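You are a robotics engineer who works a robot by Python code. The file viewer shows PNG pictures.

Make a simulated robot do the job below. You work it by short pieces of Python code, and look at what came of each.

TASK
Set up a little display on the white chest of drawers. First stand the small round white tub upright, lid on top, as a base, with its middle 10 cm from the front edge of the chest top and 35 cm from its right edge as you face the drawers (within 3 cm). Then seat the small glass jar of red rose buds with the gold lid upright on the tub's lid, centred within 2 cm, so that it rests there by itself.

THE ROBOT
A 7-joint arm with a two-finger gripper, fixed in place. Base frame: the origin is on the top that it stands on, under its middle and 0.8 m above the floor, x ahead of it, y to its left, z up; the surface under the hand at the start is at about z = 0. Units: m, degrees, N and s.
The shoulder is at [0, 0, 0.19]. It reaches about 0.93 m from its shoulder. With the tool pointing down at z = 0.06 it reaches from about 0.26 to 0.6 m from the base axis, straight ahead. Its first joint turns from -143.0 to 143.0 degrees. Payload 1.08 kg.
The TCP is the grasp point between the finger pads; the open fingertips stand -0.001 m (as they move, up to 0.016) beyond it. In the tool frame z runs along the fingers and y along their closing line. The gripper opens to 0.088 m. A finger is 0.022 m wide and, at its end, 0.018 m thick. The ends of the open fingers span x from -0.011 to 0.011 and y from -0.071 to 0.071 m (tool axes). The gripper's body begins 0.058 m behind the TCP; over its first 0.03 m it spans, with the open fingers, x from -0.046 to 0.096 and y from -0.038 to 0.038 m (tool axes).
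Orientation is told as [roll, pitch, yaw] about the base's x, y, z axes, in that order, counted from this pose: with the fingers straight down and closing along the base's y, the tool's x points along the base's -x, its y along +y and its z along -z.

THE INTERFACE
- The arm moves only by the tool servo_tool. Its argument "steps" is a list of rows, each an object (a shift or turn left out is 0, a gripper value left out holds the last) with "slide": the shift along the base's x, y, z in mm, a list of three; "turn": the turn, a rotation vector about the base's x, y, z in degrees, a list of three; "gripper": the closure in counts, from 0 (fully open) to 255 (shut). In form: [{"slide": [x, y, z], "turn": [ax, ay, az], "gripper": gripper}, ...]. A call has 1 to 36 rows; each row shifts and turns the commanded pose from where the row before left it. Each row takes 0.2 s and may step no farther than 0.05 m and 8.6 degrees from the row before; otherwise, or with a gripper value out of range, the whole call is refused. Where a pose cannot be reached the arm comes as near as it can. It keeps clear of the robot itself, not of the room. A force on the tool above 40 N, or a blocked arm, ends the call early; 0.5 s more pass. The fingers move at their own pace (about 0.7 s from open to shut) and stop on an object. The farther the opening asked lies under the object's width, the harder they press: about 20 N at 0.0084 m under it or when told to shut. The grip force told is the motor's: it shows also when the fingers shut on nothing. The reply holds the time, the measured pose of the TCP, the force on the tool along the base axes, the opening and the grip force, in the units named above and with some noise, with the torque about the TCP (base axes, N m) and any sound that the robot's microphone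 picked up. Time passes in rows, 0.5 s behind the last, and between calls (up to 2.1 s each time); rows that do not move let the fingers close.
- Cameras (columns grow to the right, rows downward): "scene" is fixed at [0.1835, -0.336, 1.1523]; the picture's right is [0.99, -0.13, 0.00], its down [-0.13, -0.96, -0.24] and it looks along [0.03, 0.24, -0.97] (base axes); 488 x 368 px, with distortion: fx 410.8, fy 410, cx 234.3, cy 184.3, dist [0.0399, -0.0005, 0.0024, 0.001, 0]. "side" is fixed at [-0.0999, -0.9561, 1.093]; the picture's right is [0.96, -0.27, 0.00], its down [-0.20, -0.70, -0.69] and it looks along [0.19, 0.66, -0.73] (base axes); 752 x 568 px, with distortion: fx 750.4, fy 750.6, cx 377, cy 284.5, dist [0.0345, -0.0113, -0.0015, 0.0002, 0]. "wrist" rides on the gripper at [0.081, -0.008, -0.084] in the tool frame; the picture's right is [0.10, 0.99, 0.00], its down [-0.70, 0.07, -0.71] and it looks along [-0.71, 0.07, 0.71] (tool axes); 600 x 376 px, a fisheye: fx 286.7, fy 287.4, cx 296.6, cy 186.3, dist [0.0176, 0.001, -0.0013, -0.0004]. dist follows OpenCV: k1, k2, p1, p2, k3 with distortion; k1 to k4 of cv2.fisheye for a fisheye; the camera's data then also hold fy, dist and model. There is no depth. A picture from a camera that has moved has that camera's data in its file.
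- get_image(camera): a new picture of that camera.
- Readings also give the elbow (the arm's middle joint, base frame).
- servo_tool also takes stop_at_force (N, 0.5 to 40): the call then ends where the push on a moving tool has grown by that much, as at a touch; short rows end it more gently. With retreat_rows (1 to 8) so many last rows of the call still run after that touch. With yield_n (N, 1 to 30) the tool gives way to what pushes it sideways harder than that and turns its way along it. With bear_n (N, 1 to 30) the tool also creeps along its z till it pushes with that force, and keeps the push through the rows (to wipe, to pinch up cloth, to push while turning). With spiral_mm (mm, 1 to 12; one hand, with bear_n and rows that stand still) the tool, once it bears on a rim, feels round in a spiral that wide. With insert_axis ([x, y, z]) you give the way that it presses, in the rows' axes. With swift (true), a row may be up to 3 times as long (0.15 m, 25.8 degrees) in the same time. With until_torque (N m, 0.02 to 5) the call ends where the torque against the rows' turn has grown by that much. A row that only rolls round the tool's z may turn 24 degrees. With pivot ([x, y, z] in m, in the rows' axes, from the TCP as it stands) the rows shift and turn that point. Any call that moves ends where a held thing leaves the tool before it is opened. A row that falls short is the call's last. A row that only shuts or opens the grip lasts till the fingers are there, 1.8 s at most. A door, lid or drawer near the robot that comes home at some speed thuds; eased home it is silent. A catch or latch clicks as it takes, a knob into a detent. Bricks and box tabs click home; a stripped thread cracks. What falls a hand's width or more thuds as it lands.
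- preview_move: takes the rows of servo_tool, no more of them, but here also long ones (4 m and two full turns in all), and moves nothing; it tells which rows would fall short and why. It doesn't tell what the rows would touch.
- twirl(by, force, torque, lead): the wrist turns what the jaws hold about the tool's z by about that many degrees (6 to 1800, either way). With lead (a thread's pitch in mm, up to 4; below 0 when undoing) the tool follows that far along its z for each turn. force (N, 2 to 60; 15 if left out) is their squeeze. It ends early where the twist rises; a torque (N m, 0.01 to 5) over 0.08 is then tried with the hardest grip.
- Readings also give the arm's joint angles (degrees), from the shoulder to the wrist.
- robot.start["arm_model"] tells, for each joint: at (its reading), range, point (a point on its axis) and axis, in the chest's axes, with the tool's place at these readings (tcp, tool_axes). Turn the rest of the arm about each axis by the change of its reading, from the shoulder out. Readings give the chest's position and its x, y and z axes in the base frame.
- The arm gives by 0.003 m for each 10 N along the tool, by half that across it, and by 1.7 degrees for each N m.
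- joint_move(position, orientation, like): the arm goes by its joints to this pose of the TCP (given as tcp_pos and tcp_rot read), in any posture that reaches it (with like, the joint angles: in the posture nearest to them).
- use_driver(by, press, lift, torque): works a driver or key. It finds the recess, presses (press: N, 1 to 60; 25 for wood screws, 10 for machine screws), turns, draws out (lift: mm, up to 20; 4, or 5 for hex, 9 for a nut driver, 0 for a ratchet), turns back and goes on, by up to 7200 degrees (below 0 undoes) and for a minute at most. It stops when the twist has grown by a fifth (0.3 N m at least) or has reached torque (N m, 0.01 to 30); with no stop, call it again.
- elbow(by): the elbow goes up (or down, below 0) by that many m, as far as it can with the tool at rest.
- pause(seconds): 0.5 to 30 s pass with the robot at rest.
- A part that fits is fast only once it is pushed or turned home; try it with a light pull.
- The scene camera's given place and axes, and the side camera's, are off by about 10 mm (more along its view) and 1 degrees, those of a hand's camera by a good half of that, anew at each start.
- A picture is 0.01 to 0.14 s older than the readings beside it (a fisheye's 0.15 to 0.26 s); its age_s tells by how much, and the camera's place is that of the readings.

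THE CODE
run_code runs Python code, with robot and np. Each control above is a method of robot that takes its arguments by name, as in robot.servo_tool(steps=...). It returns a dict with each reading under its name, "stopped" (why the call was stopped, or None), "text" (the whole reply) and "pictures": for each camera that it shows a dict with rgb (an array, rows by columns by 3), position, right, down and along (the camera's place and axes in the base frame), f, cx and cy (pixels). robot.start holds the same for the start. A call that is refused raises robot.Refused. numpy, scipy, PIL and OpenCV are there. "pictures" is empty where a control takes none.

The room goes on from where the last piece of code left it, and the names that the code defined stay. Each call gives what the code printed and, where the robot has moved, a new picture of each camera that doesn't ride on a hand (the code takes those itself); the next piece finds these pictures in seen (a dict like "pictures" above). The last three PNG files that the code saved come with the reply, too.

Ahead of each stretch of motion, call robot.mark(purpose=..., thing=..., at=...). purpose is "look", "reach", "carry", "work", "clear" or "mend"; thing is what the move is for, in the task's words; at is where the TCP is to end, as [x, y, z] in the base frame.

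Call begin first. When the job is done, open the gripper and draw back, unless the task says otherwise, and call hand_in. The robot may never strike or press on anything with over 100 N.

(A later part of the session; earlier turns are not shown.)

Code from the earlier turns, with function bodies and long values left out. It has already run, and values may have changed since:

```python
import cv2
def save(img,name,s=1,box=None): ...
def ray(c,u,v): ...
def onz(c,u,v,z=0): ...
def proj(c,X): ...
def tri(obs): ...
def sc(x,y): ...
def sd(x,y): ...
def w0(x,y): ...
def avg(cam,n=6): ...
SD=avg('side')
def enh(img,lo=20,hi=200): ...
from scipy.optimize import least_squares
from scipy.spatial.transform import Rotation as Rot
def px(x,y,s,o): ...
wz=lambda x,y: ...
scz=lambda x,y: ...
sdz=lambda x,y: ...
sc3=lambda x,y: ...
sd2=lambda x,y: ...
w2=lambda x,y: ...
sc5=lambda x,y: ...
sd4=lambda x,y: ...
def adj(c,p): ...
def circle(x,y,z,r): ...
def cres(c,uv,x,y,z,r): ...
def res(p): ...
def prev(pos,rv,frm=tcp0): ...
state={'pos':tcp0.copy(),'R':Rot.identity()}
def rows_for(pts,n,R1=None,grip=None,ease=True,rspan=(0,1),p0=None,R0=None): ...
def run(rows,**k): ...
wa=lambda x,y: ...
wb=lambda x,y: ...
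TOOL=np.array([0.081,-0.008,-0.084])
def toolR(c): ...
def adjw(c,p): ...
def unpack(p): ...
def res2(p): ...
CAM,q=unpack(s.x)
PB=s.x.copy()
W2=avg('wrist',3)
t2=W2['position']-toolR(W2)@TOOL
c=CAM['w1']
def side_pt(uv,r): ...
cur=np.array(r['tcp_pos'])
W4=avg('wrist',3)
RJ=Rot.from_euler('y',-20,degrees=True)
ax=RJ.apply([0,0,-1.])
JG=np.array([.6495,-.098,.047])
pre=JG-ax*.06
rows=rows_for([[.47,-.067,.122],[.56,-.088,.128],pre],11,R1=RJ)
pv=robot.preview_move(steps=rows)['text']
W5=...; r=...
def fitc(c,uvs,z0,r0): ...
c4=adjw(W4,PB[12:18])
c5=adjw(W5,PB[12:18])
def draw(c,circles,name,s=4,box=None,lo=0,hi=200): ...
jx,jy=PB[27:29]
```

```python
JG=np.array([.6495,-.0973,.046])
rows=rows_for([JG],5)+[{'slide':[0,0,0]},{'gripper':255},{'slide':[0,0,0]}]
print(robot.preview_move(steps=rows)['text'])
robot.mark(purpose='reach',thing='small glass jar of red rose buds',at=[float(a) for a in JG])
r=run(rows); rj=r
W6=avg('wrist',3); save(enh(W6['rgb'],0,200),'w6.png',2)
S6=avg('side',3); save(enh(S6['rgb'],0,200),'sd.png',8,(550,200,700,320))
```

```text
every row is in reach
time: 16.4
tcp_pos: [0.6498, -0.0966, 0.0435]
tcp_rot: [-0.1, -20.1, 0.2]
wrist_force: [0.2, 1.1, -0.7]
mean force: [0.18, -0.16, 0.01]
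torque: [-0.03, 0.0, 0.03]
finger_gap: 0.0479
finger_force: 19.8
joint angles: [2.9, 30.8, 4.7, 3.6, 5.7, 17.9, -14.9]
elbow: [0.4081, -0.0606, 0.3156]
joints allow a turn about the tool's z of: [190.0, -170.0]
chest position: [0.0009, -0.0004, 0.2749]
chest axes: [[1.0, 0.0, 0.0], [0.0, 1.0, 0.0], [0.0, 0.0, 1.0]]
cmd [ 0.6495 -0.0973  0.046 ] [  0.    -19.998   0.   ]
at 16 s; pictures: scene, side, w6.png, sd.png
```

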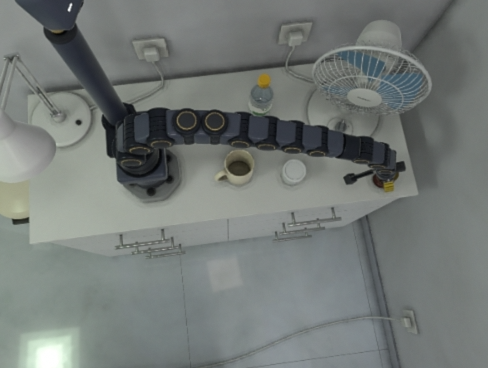

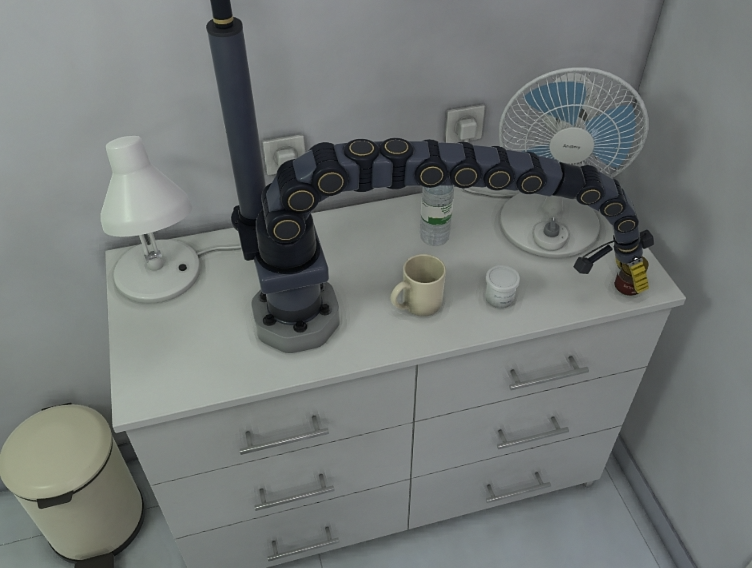

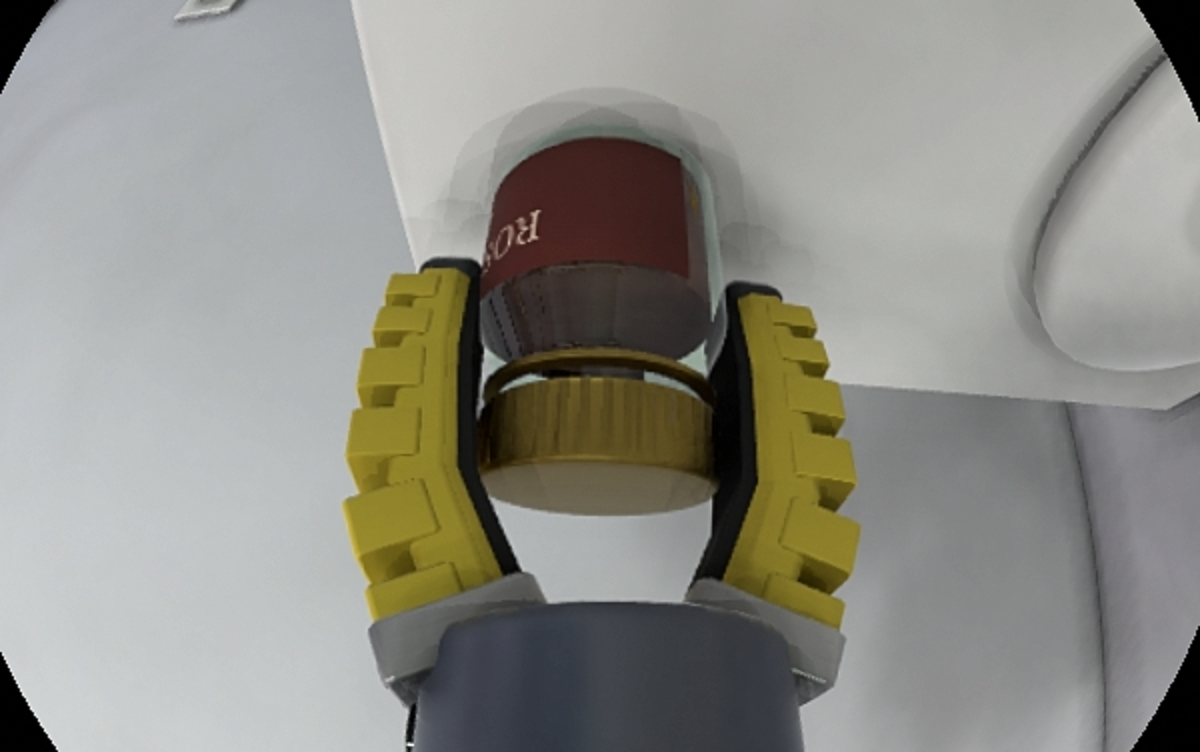

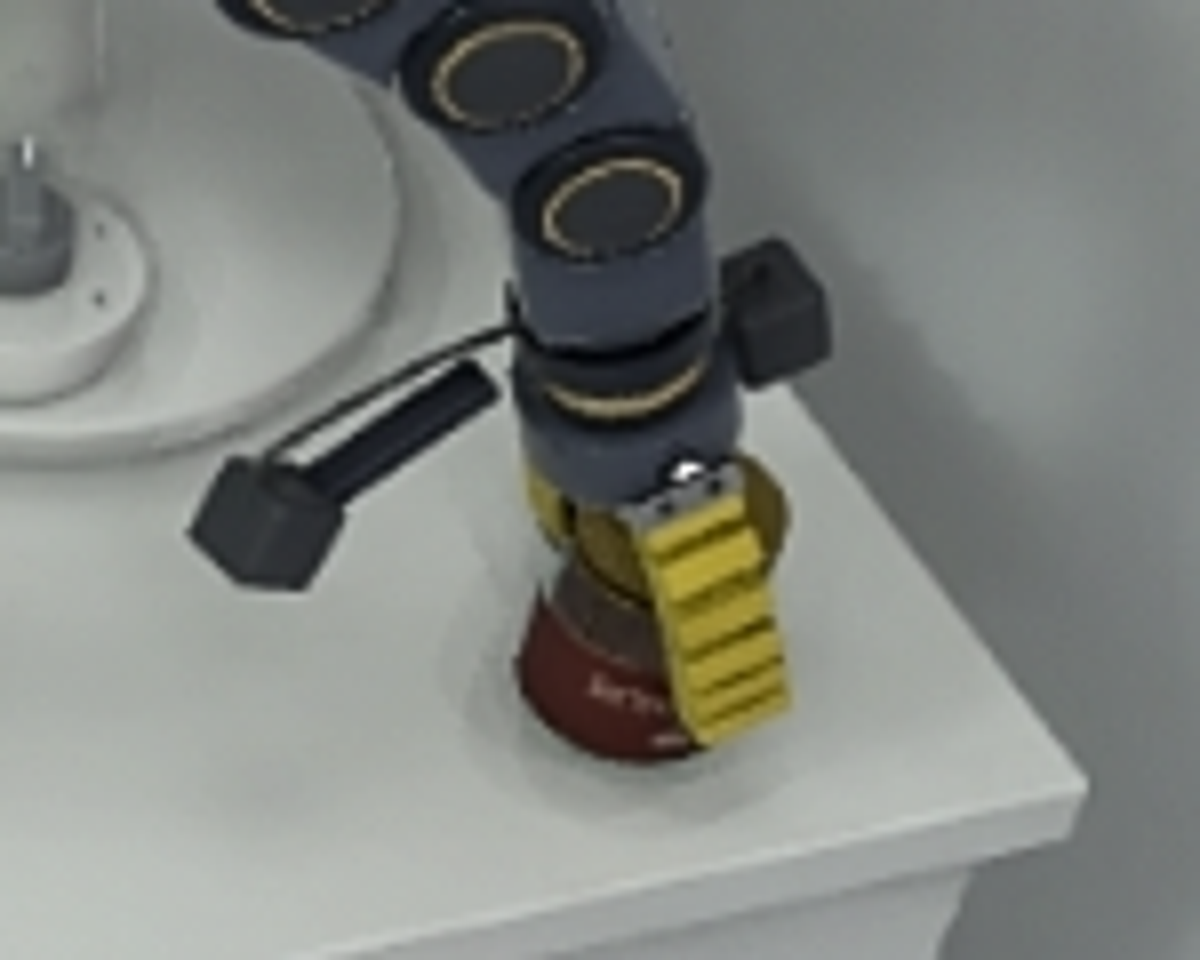

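```python
c6=adjw(W6,PB[12:18])
draw(c6,[(.649,-.0983,.0729,.023),(.649,-.0983,.0068,.0265),(.649,-.0983,.0385,.0265),(.649,-.0983,.058,.023)],'w6.png',4,(200,40,400,280))
p=state['pos'].copy(); sh=np.array([.3965-.649,-.054+.0983,0])
g=p+sh+[0,0,.057]; JGOAL=g.copy()
pts=[p+[0,0,.02]+sh*.01,p+sh*.15+[0,0,.068],p+sh*.5+[0,0,.095],p+sh*.88+[0,0,.09],g+[0,0,.012]]
rows=rows_for(pts,16)+[{'slide':[0,0,0]}]*2
pv=robot.preview_move(steps=rows)['text'];print(pv)
if pv.startswith('every'):
    robot.mark(purpose='carry',thing='small glass jar of red rose buds',at=[float(a) for a in g])
    r=run(rows)
    W7=avg('wrist',3); save(enh(W7['rgb'],0,200),'w7.png',2)
    S7=avg('side',3); save(enh(S7['rgb'],0,200),'sd.png',7,(400,190,580,330))
```

```text
every row is in reach
time: 20.1
tcp_pos: [0.3961, -0.0527, 0.1141]
tcp_rot: [0.1, -20.0, 0.1]
wrist_force: [0.5, -0.3, -1.7]
mean force: [0.32, 0.12, -1.5]
torque: [-0.02, 0.0, 0.01]
finger_gap: 0.0479
finger_force: 19.7
joint angles: [8.9, 11.8, 2.4, 32.4, -3.2, -1.5, -9.2]
elbow: [0.272, -0.0546, 0.4933]
joints allow a turn about the tool's z of: [290.0, -270.0]
chest position: [0.0009, -0.0004, 0.2749]
chest axes: [[1.0, 0.0, 0.0], [0.0, 1.0, 0.0], [0.0, 0.0, 1.0]]
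cmd [ 0.397 -0.053  0.115] [  0.    -19.998   0.   ]
at 20 s; pictures: scene, side, w6.png, w7.png, sd.png
```

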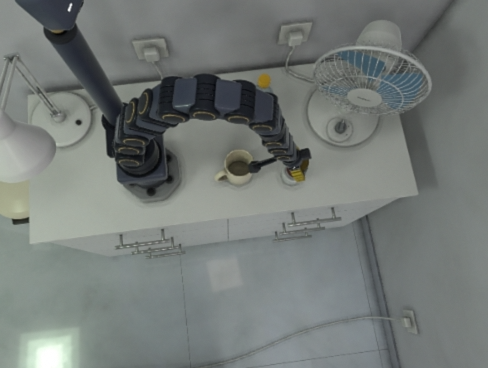

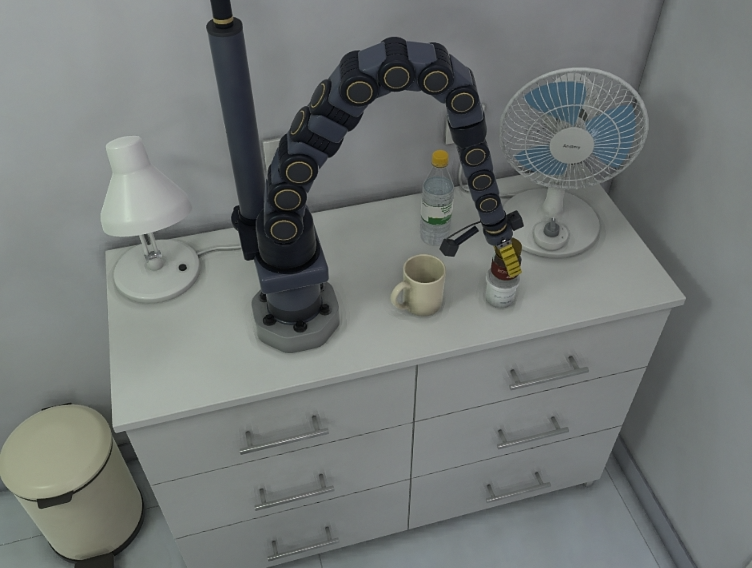

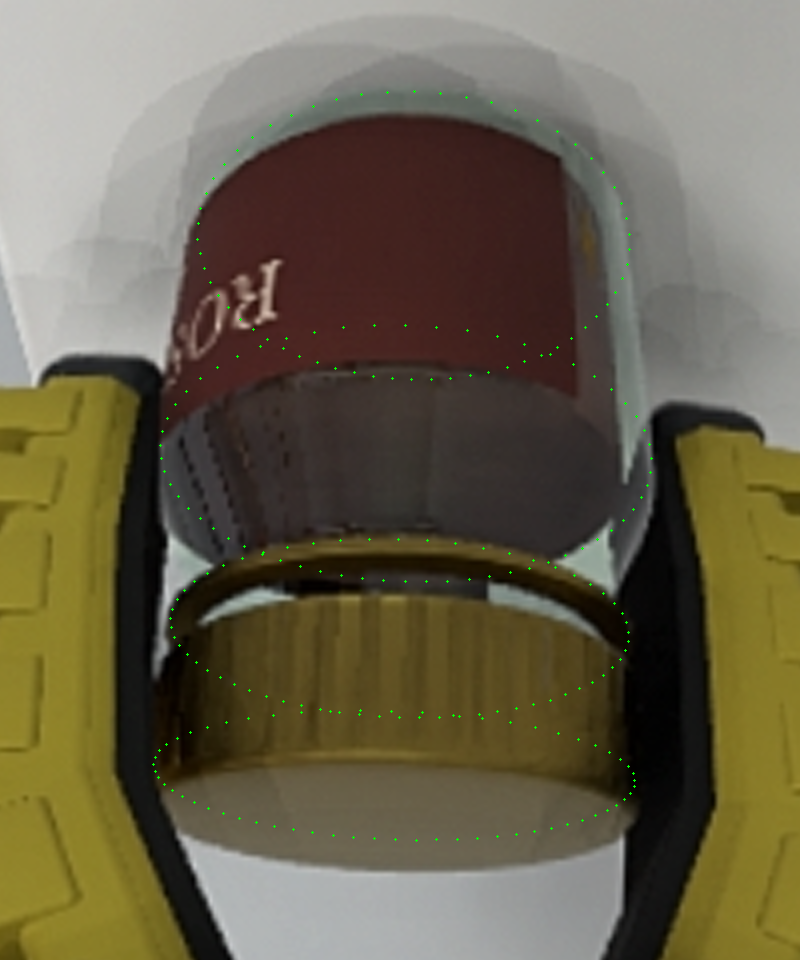

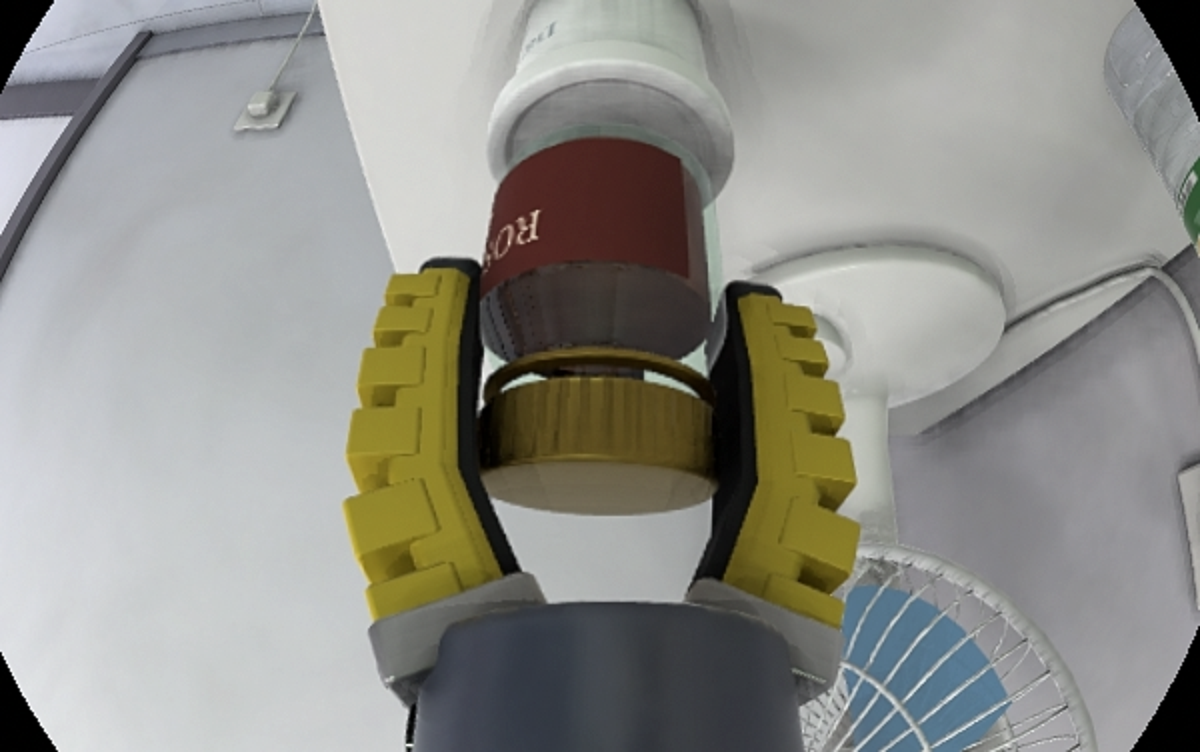

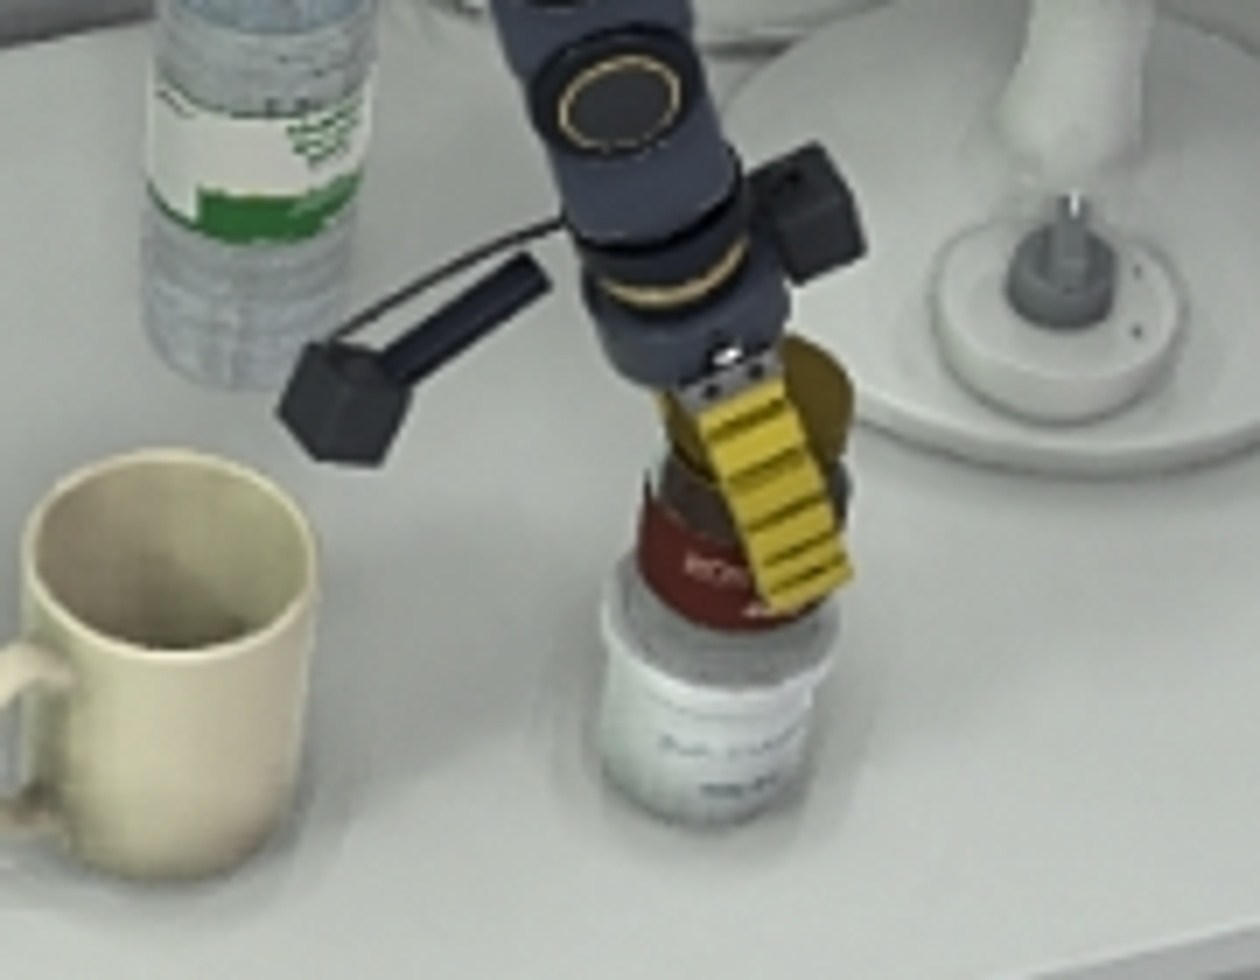

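```python
print(W6['position']-toolR(W6)@TOOL, W7['position']-toolR(W7)@TOOL)
c7=adjw(W7,PB[12:18])
save(enh(W7['rgb'],0,200),'w7.png',7,(230,0,380,150))
save(enh(W7['rgb'],0,140),'w7b.png',7,(230,120,380,270))
a=enh(SD['rgb'],0,200)[240:310,600:670];b=enh(S6['rgb'],0,200)[240:310,600:670]
save(np.hstack([a,b]),'cmp.png',9)
```

```text
[ 0.6492 -0.0985  0.0454] [ 0.3963 -0.0539  0.1141]
at 20 s; pictures: w7.png, w7b.png, cmp.png
```

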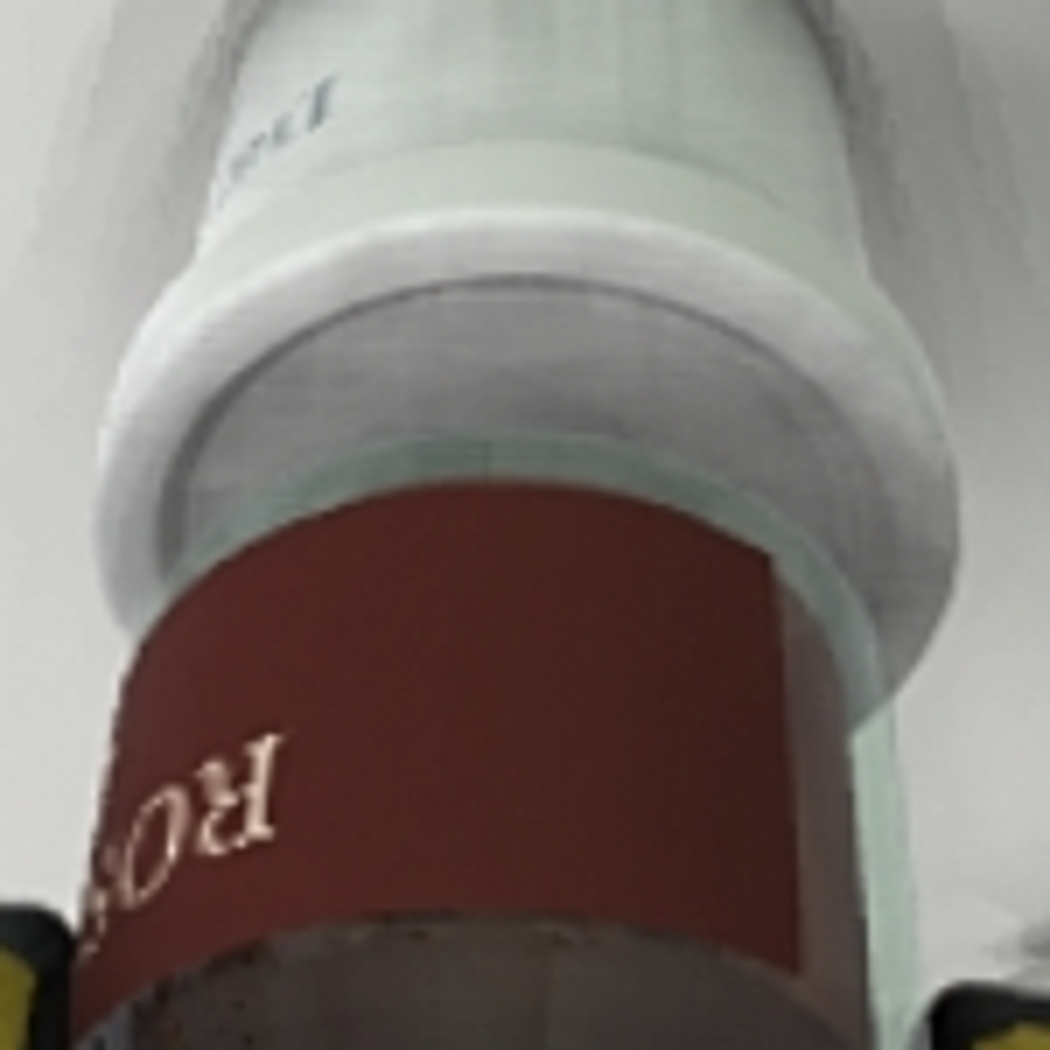

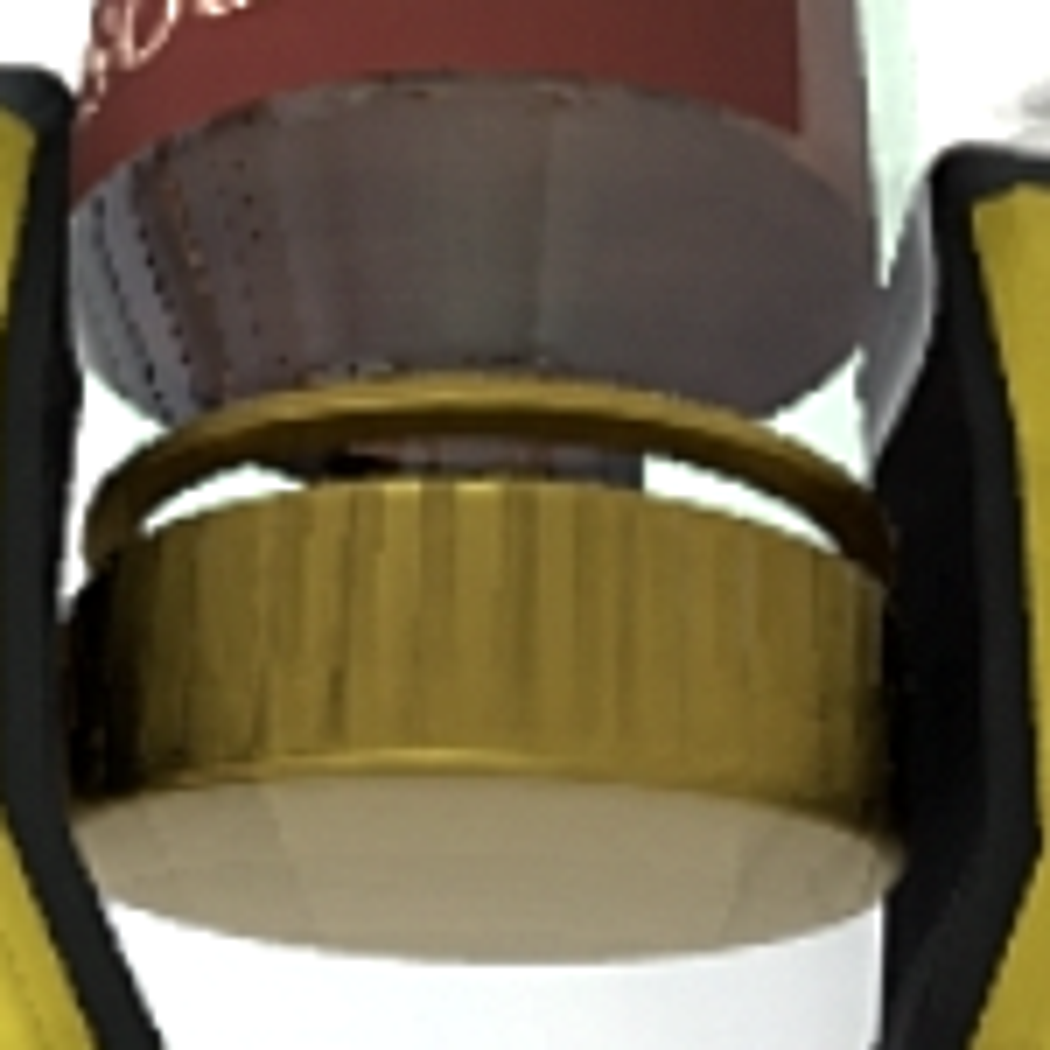

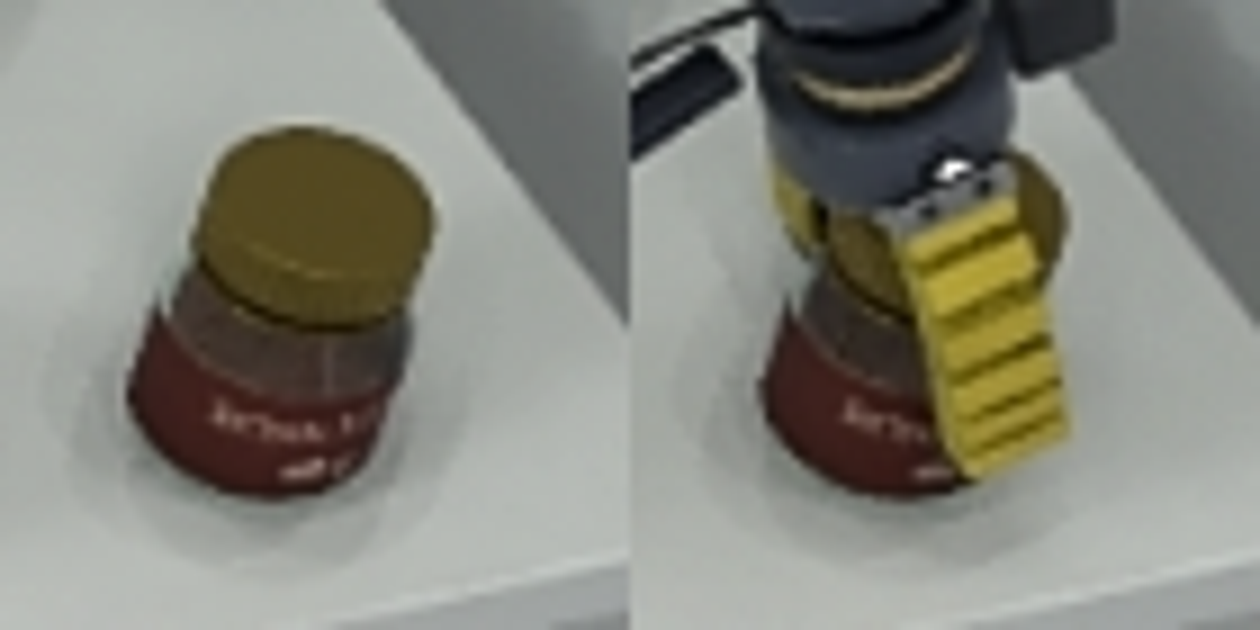

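```python
wa=lambda x,y:px(x,y,7,(230,0)); wb7=lambda x,y:px(x,y,7,(230,120))
inner=[wa(*p) for p in [(160,520),(200,410),(330,315),(520,275),(700,310),(830,400)]]
outer=[wa(*p) for p in [(130,630),(95,520),(135,385),(300,255),(520,208),(740,250),(900,370),(958,520),(905,680)]]
print('tub inner',fitc(c7,inner,.0584,.0278)); print('tub outer',fitc(c7,outer,.058,.0324))
lb=[wa(*p) for p in [(125,680),(200,570),(350,497),(500,478),(650,500),(770,555)]]
lt=[wb7(*p) for p in [(75,205),(170,130),(300,88),(470,72),(650,88),(795,133)]]
lid=[wb7(*p) for p in [(65,830),(200,778),(470,760),(750,793),(905,860),(760,945),(520,963),(250,940)]]
foot=[wa(*p) for p in [(175,565),(300,470),(500,428),(700,465),(830,560)]]
def rj_(p):
    x,y,z,rb,h1,h2,rf=p
    return [cres(c7,u,x,y,z+h1,rb) for u in lb]+[cres(c7,u,x,y,z+h2,rb) for u in lt]+[cres(c7,u,x,y,z+.0729,.0232) for u in lid]+[cres(c7,u,x,y,z+.001,rf) for u in foot]+[(rb-.0267)/.0003,(h1-.007)/.001]
sj=least_squares(rj_,[.397,-.054,.07,.0265,.007,.0385,.025],x_scale=.01);print(sj.x,np.round(sj.fun,1))
```

```text
tub inner (array([ 0.3972, -0.053 ,  0.0583]), array([ 0.3971, -0.053 ,  0.0278]), np.float64(0.3629938730820146))
tub outer (array([ 0.396 , -0.0529,  0.0588]), array([ 0.3967, -0.0528,  0.0326]), np.float64(0.4521680632607705))
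[ 0.3978 -0.0536  0.0721  0.0272  0.006   0.0385  0.0269] [ 0.6  0.8  0.3  0.1 -0.1 -0.5  0.9  0.7 -0.1 -0.8 -0.2  0.5 -1.1 -1.6
  0.1 -0.6  1.  -0.1 -1.6  0.3 -0.  -0.1  0.1  0.4 -0.4  1.6 -1. ]
at 20 s; pictures: none, as the robot has not moved
```

```python
rows=[{'slide':[-.4,.3,-4]},{'slide':[-.3,.3,-4]}]+[{'slide':[0,0,-d]} for d in (2.5,1.5,1,1,.75,.75,.75,.75,.75,.75)]
r=run(rows,stop_at_force=2.5)
W8=avg('wrist',3); save(enh(W8['rgb'],0,200),'w8.png',4,(200,0,410,270))
S8=avg('side',3); save(enh(S8['rgb'],0,200),'sd.png',8,(440,200,560,330))
```

```text
time: 21.4
tcp_pos: [0.3964, -0.0526, 0.1042]
tcp_rot: [0.1, -20.0, 0.1]
wrist_force: [0.1, 0.0, -0.9]
torque: [0.01, 0.02, -0.01]
finger_gap: 0.0479
finger_force: 19.3
joint angles: [8.9, 12.3, 2.4, 32.5, -3.3, -2.2, -9.3]
elbow: [0.2777, -0.0553, 0.4837]
joints allow a turn about the tool's z of: [290.0, -270.0]
chest position: [0.0009, -0.0004, 0.2749]
chest axes: [[1.0, 0.0, 0.0], [0.0, 1.0, 0.0], [0.0, 0.0, 1.0]]
stopped in row 4: the force on the tool changed by as much as was asked; the commanded pose now lies on the row's line, as far along as the tool got
cmd [ 0.3964 -0.0526  0.1042] [  0.1 -20.    0.1]
at 21 s; pictures: scene, side, w8.png, sd.png
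```

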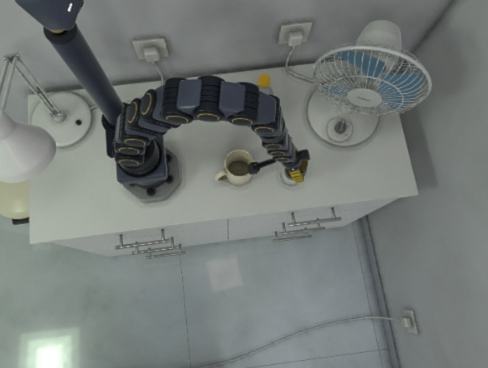

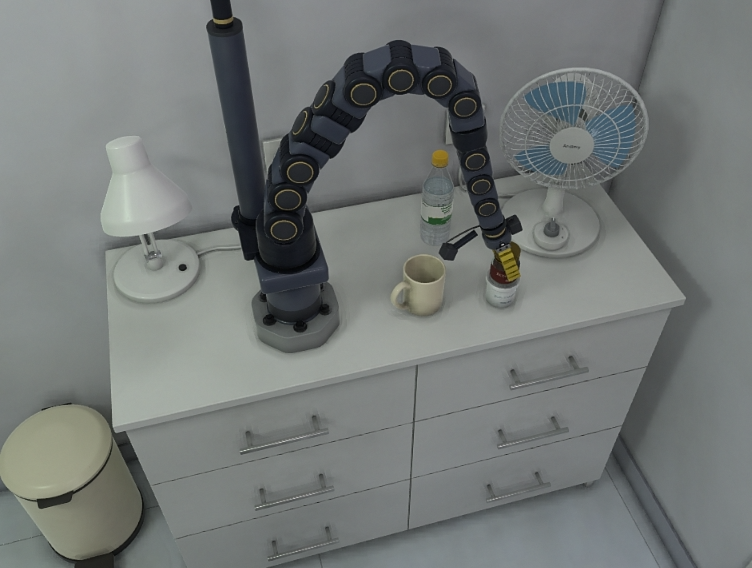

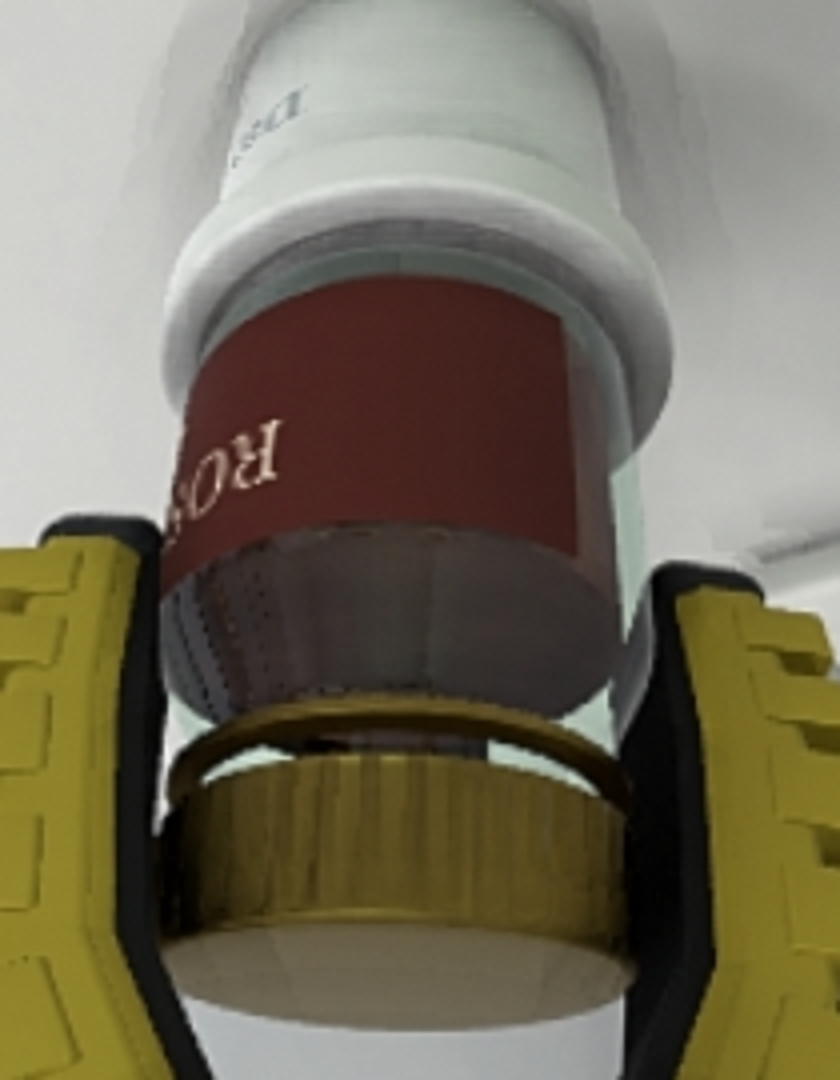

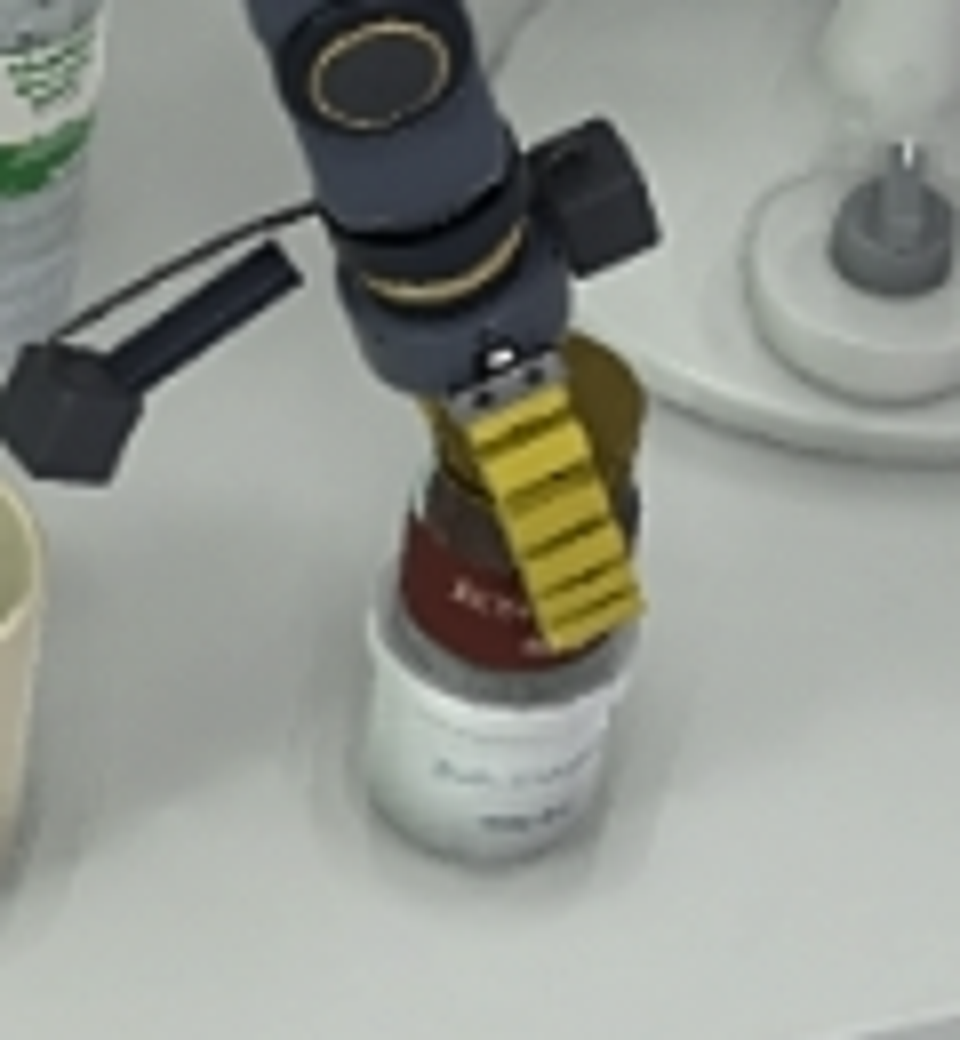

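```python
r=robot.pause(seconds=0.6);print(r['text'])
c8=adjw(W8,PB[12:18]); w8=lambda x,y:px(x,y,4,(200,0))
print('tub outer',fitc(c8,[w8(*p) for p in [(183,412),(162,350),(190,275),(280,208),(420,180),(550,205),(640,275),(672,360),(640,445)]],.058,.0324))
print(W8['position']-c7['position']+ (c7['position']-W7['position']))
```

```text
time: 22.1
tcp_pos: [0.3964, -0.0526, 0.1042]
tcp_rot: [0.1, -20.0, 0.1]
wrist_force: [0.6, -0.5, 0.2]
mean force: [-0.08, 0.23, -0.19]
torque: [0.02, 0.04, 0.02]
finger_gap: 0.0479
finger_force: 19.2
joint angles: [8.9, 12.3, 2.4, 32.5, -3.3, -2.2, -9.3]
elbow: [0.2777, -0.0553, 0.4837]
chest position: [0.0009, -0.0004, 0.2749]
chest axes: [[1.0, 0.0, 0.0], [0.0, 1.0, 0.0], [0.0, 0.0, 1.0]]
tub outer (array([ 0.3978, -0.053 ,  0.0589]), array([ 0.3987, -0.0529,  0.0327]), np.float64(0.8348954813459127))
[-0.0001  0.     -0.0092]
at 22 s; pictures: scene, side
```

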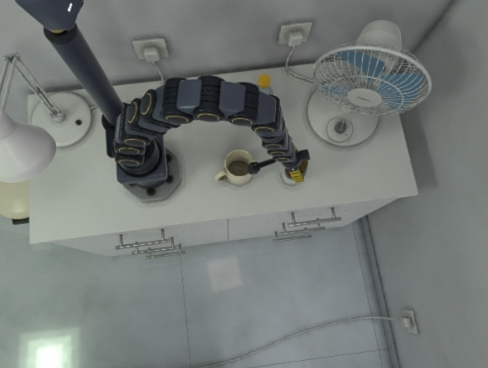

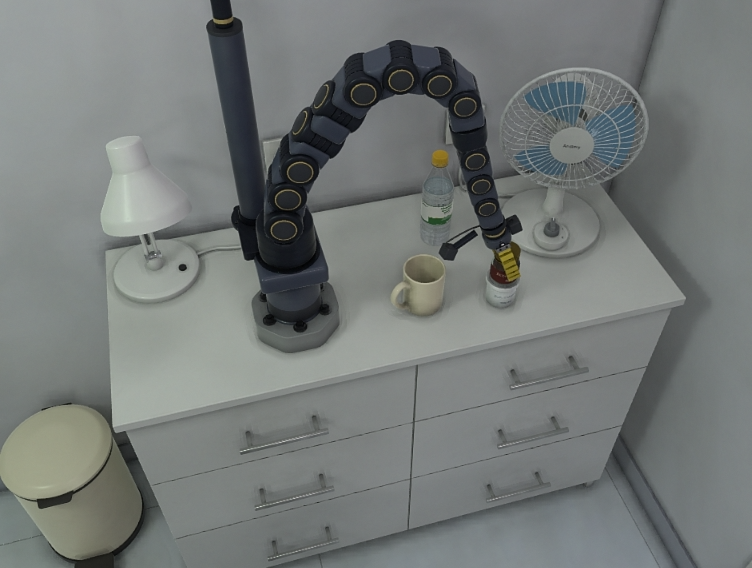

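```python
p=state['pos'].copy()
end=p+np.array([-.02,0,.11])
rows=[{'gripper':0},{'slide':[0,0,0]}]+rows_for([p-ax*.035,end],8)
pv=robot.preview_move(steps=rows)['text'];print(pv)
if pv.startswith('every'):
    robot.mark(purpose='clear',thing='small glass jar of red rose buds',at=[float(a) for a in end])
    r=run(rows)
    W9=avg('wrist',3); save(enh(W9['rgb'],0,200),'w9.png',2)
    S9=avg('side',4); C9=avg('scene',4)
    cs=adj(S9,PB[6:12]); cc=adj(C9,PB[0:6])
    cir=[(.397,-.0535,.0584,.0324),(.397,-.0535,.0584+.0729,.023),(.397,-.0535,0,.029)]
    draw(cs,cir,'sd.png',8,(440,210,560,330))
    draw(cc,cir,'sc.png',10,(250,130,340,215))
```

```text
every row is in reach
time: 24.8
tcp_pos: [0.3753, -0.0515, 0.2151]
tcp_rot: [0.1, -20.0, 0.1]
wrist_force: [-0.5, -0.1, -0.3]
torque: [0.0, -0.02, 0.01]
finger_gap: 0.0881
finger_force: 0.0
joint angles: [9.5, 5.2, 2.4, 32.7, -3.1, 4.6, -8.9]
elbow: [0.2044, -0.0486, 0.5704]
joints allow a turn about the tool's z of: [240.0, -210.0]
chest position: [0.0009, -0.0004, 0.2749]
chest axes: [[1.0, 0.0, 0.0], [0.0, 1.0, 0.0], [0.0, 0.0, 1.0]]
cmd [ 0.3764 -0.0526  0.2142] [  0.1 -20.    0.1]
at 25 s; pictures: scene, side, w9.png, sd.png, sc.png
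```

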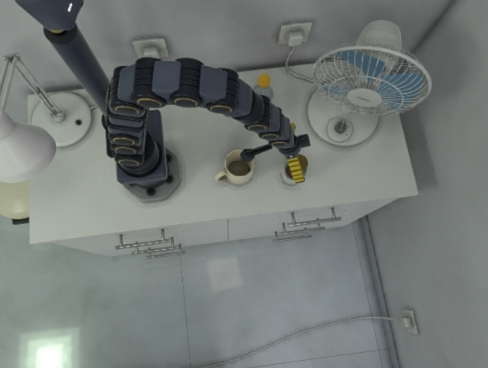

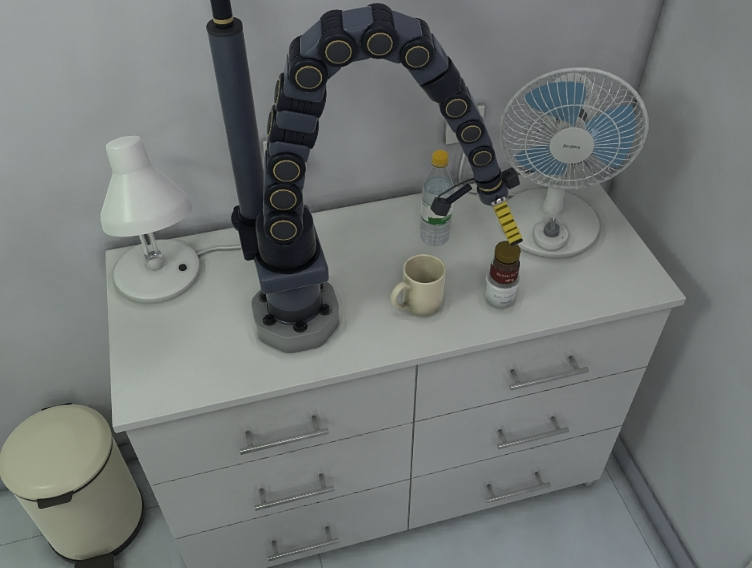

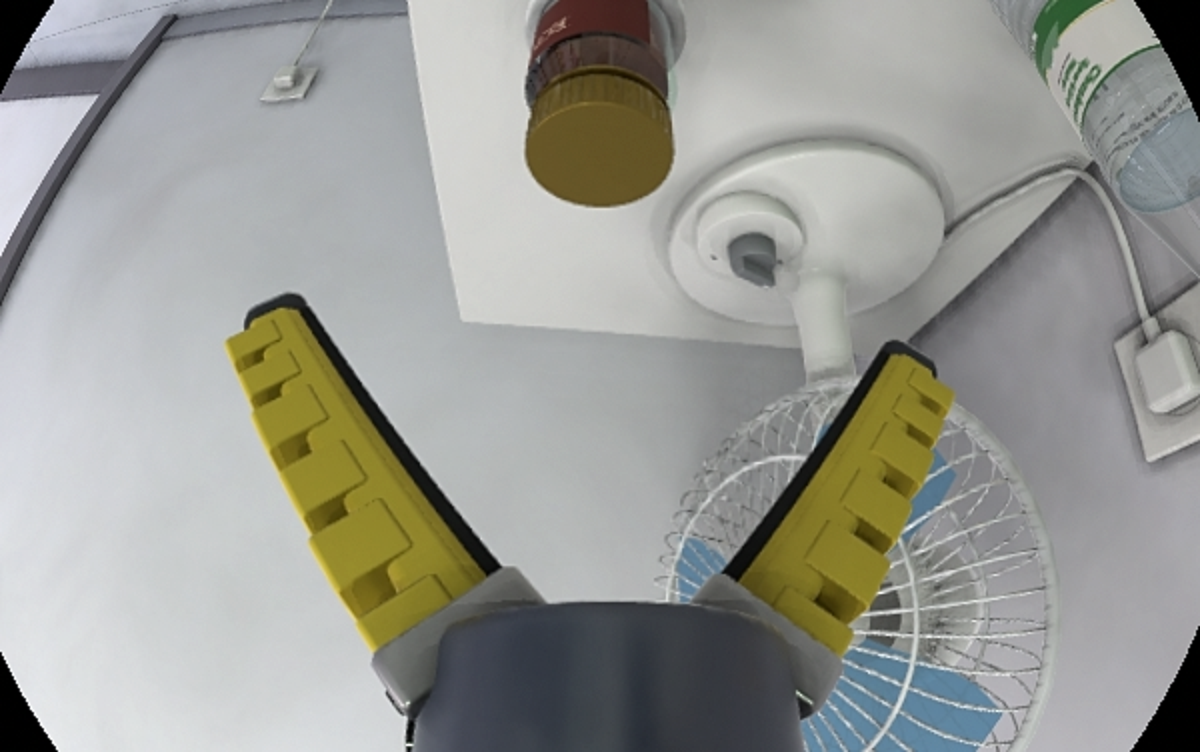

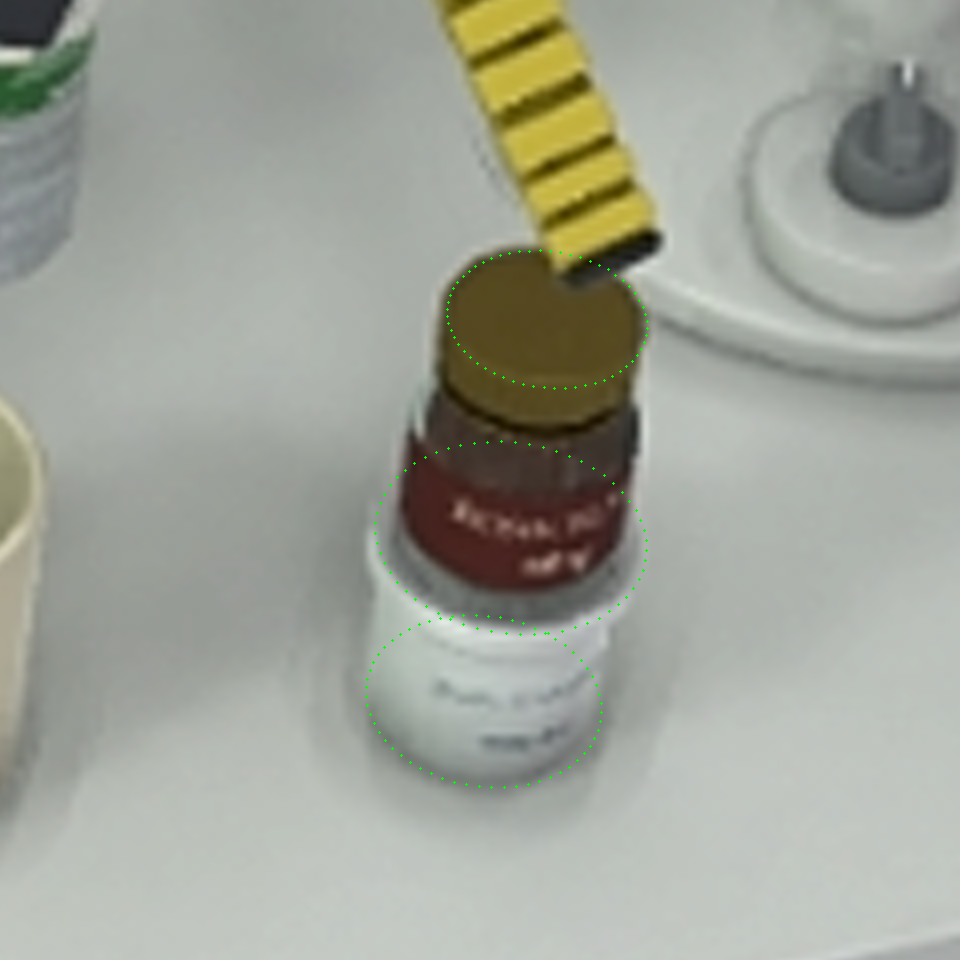

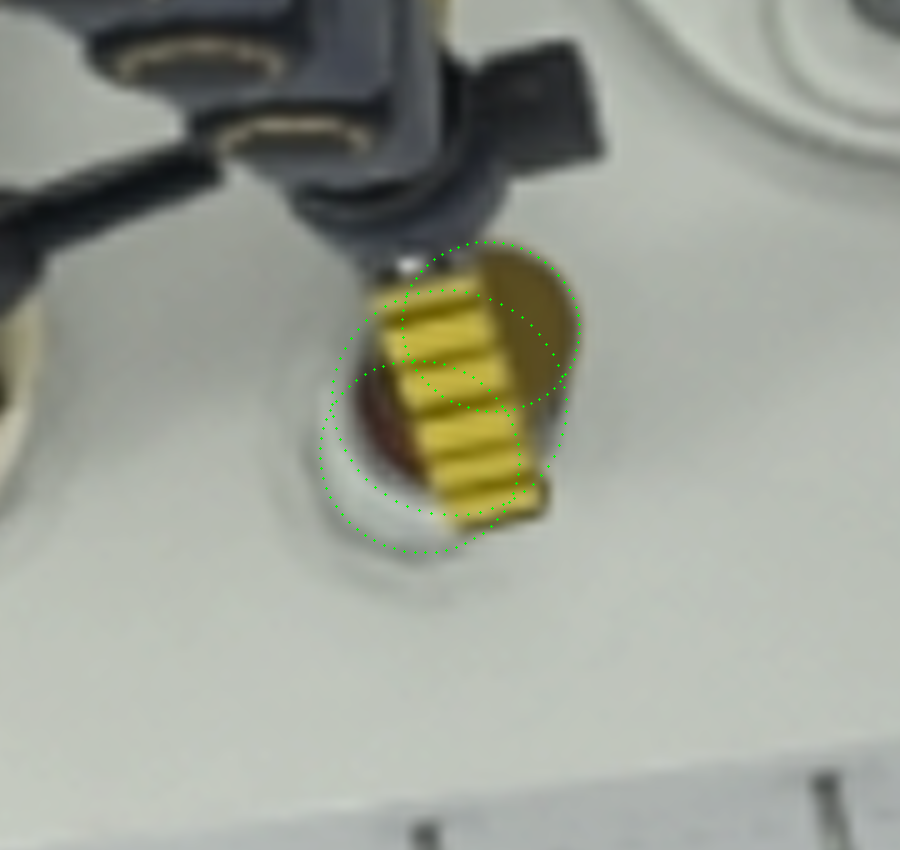

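Request:
hand_in()

```text
Handed in.
```

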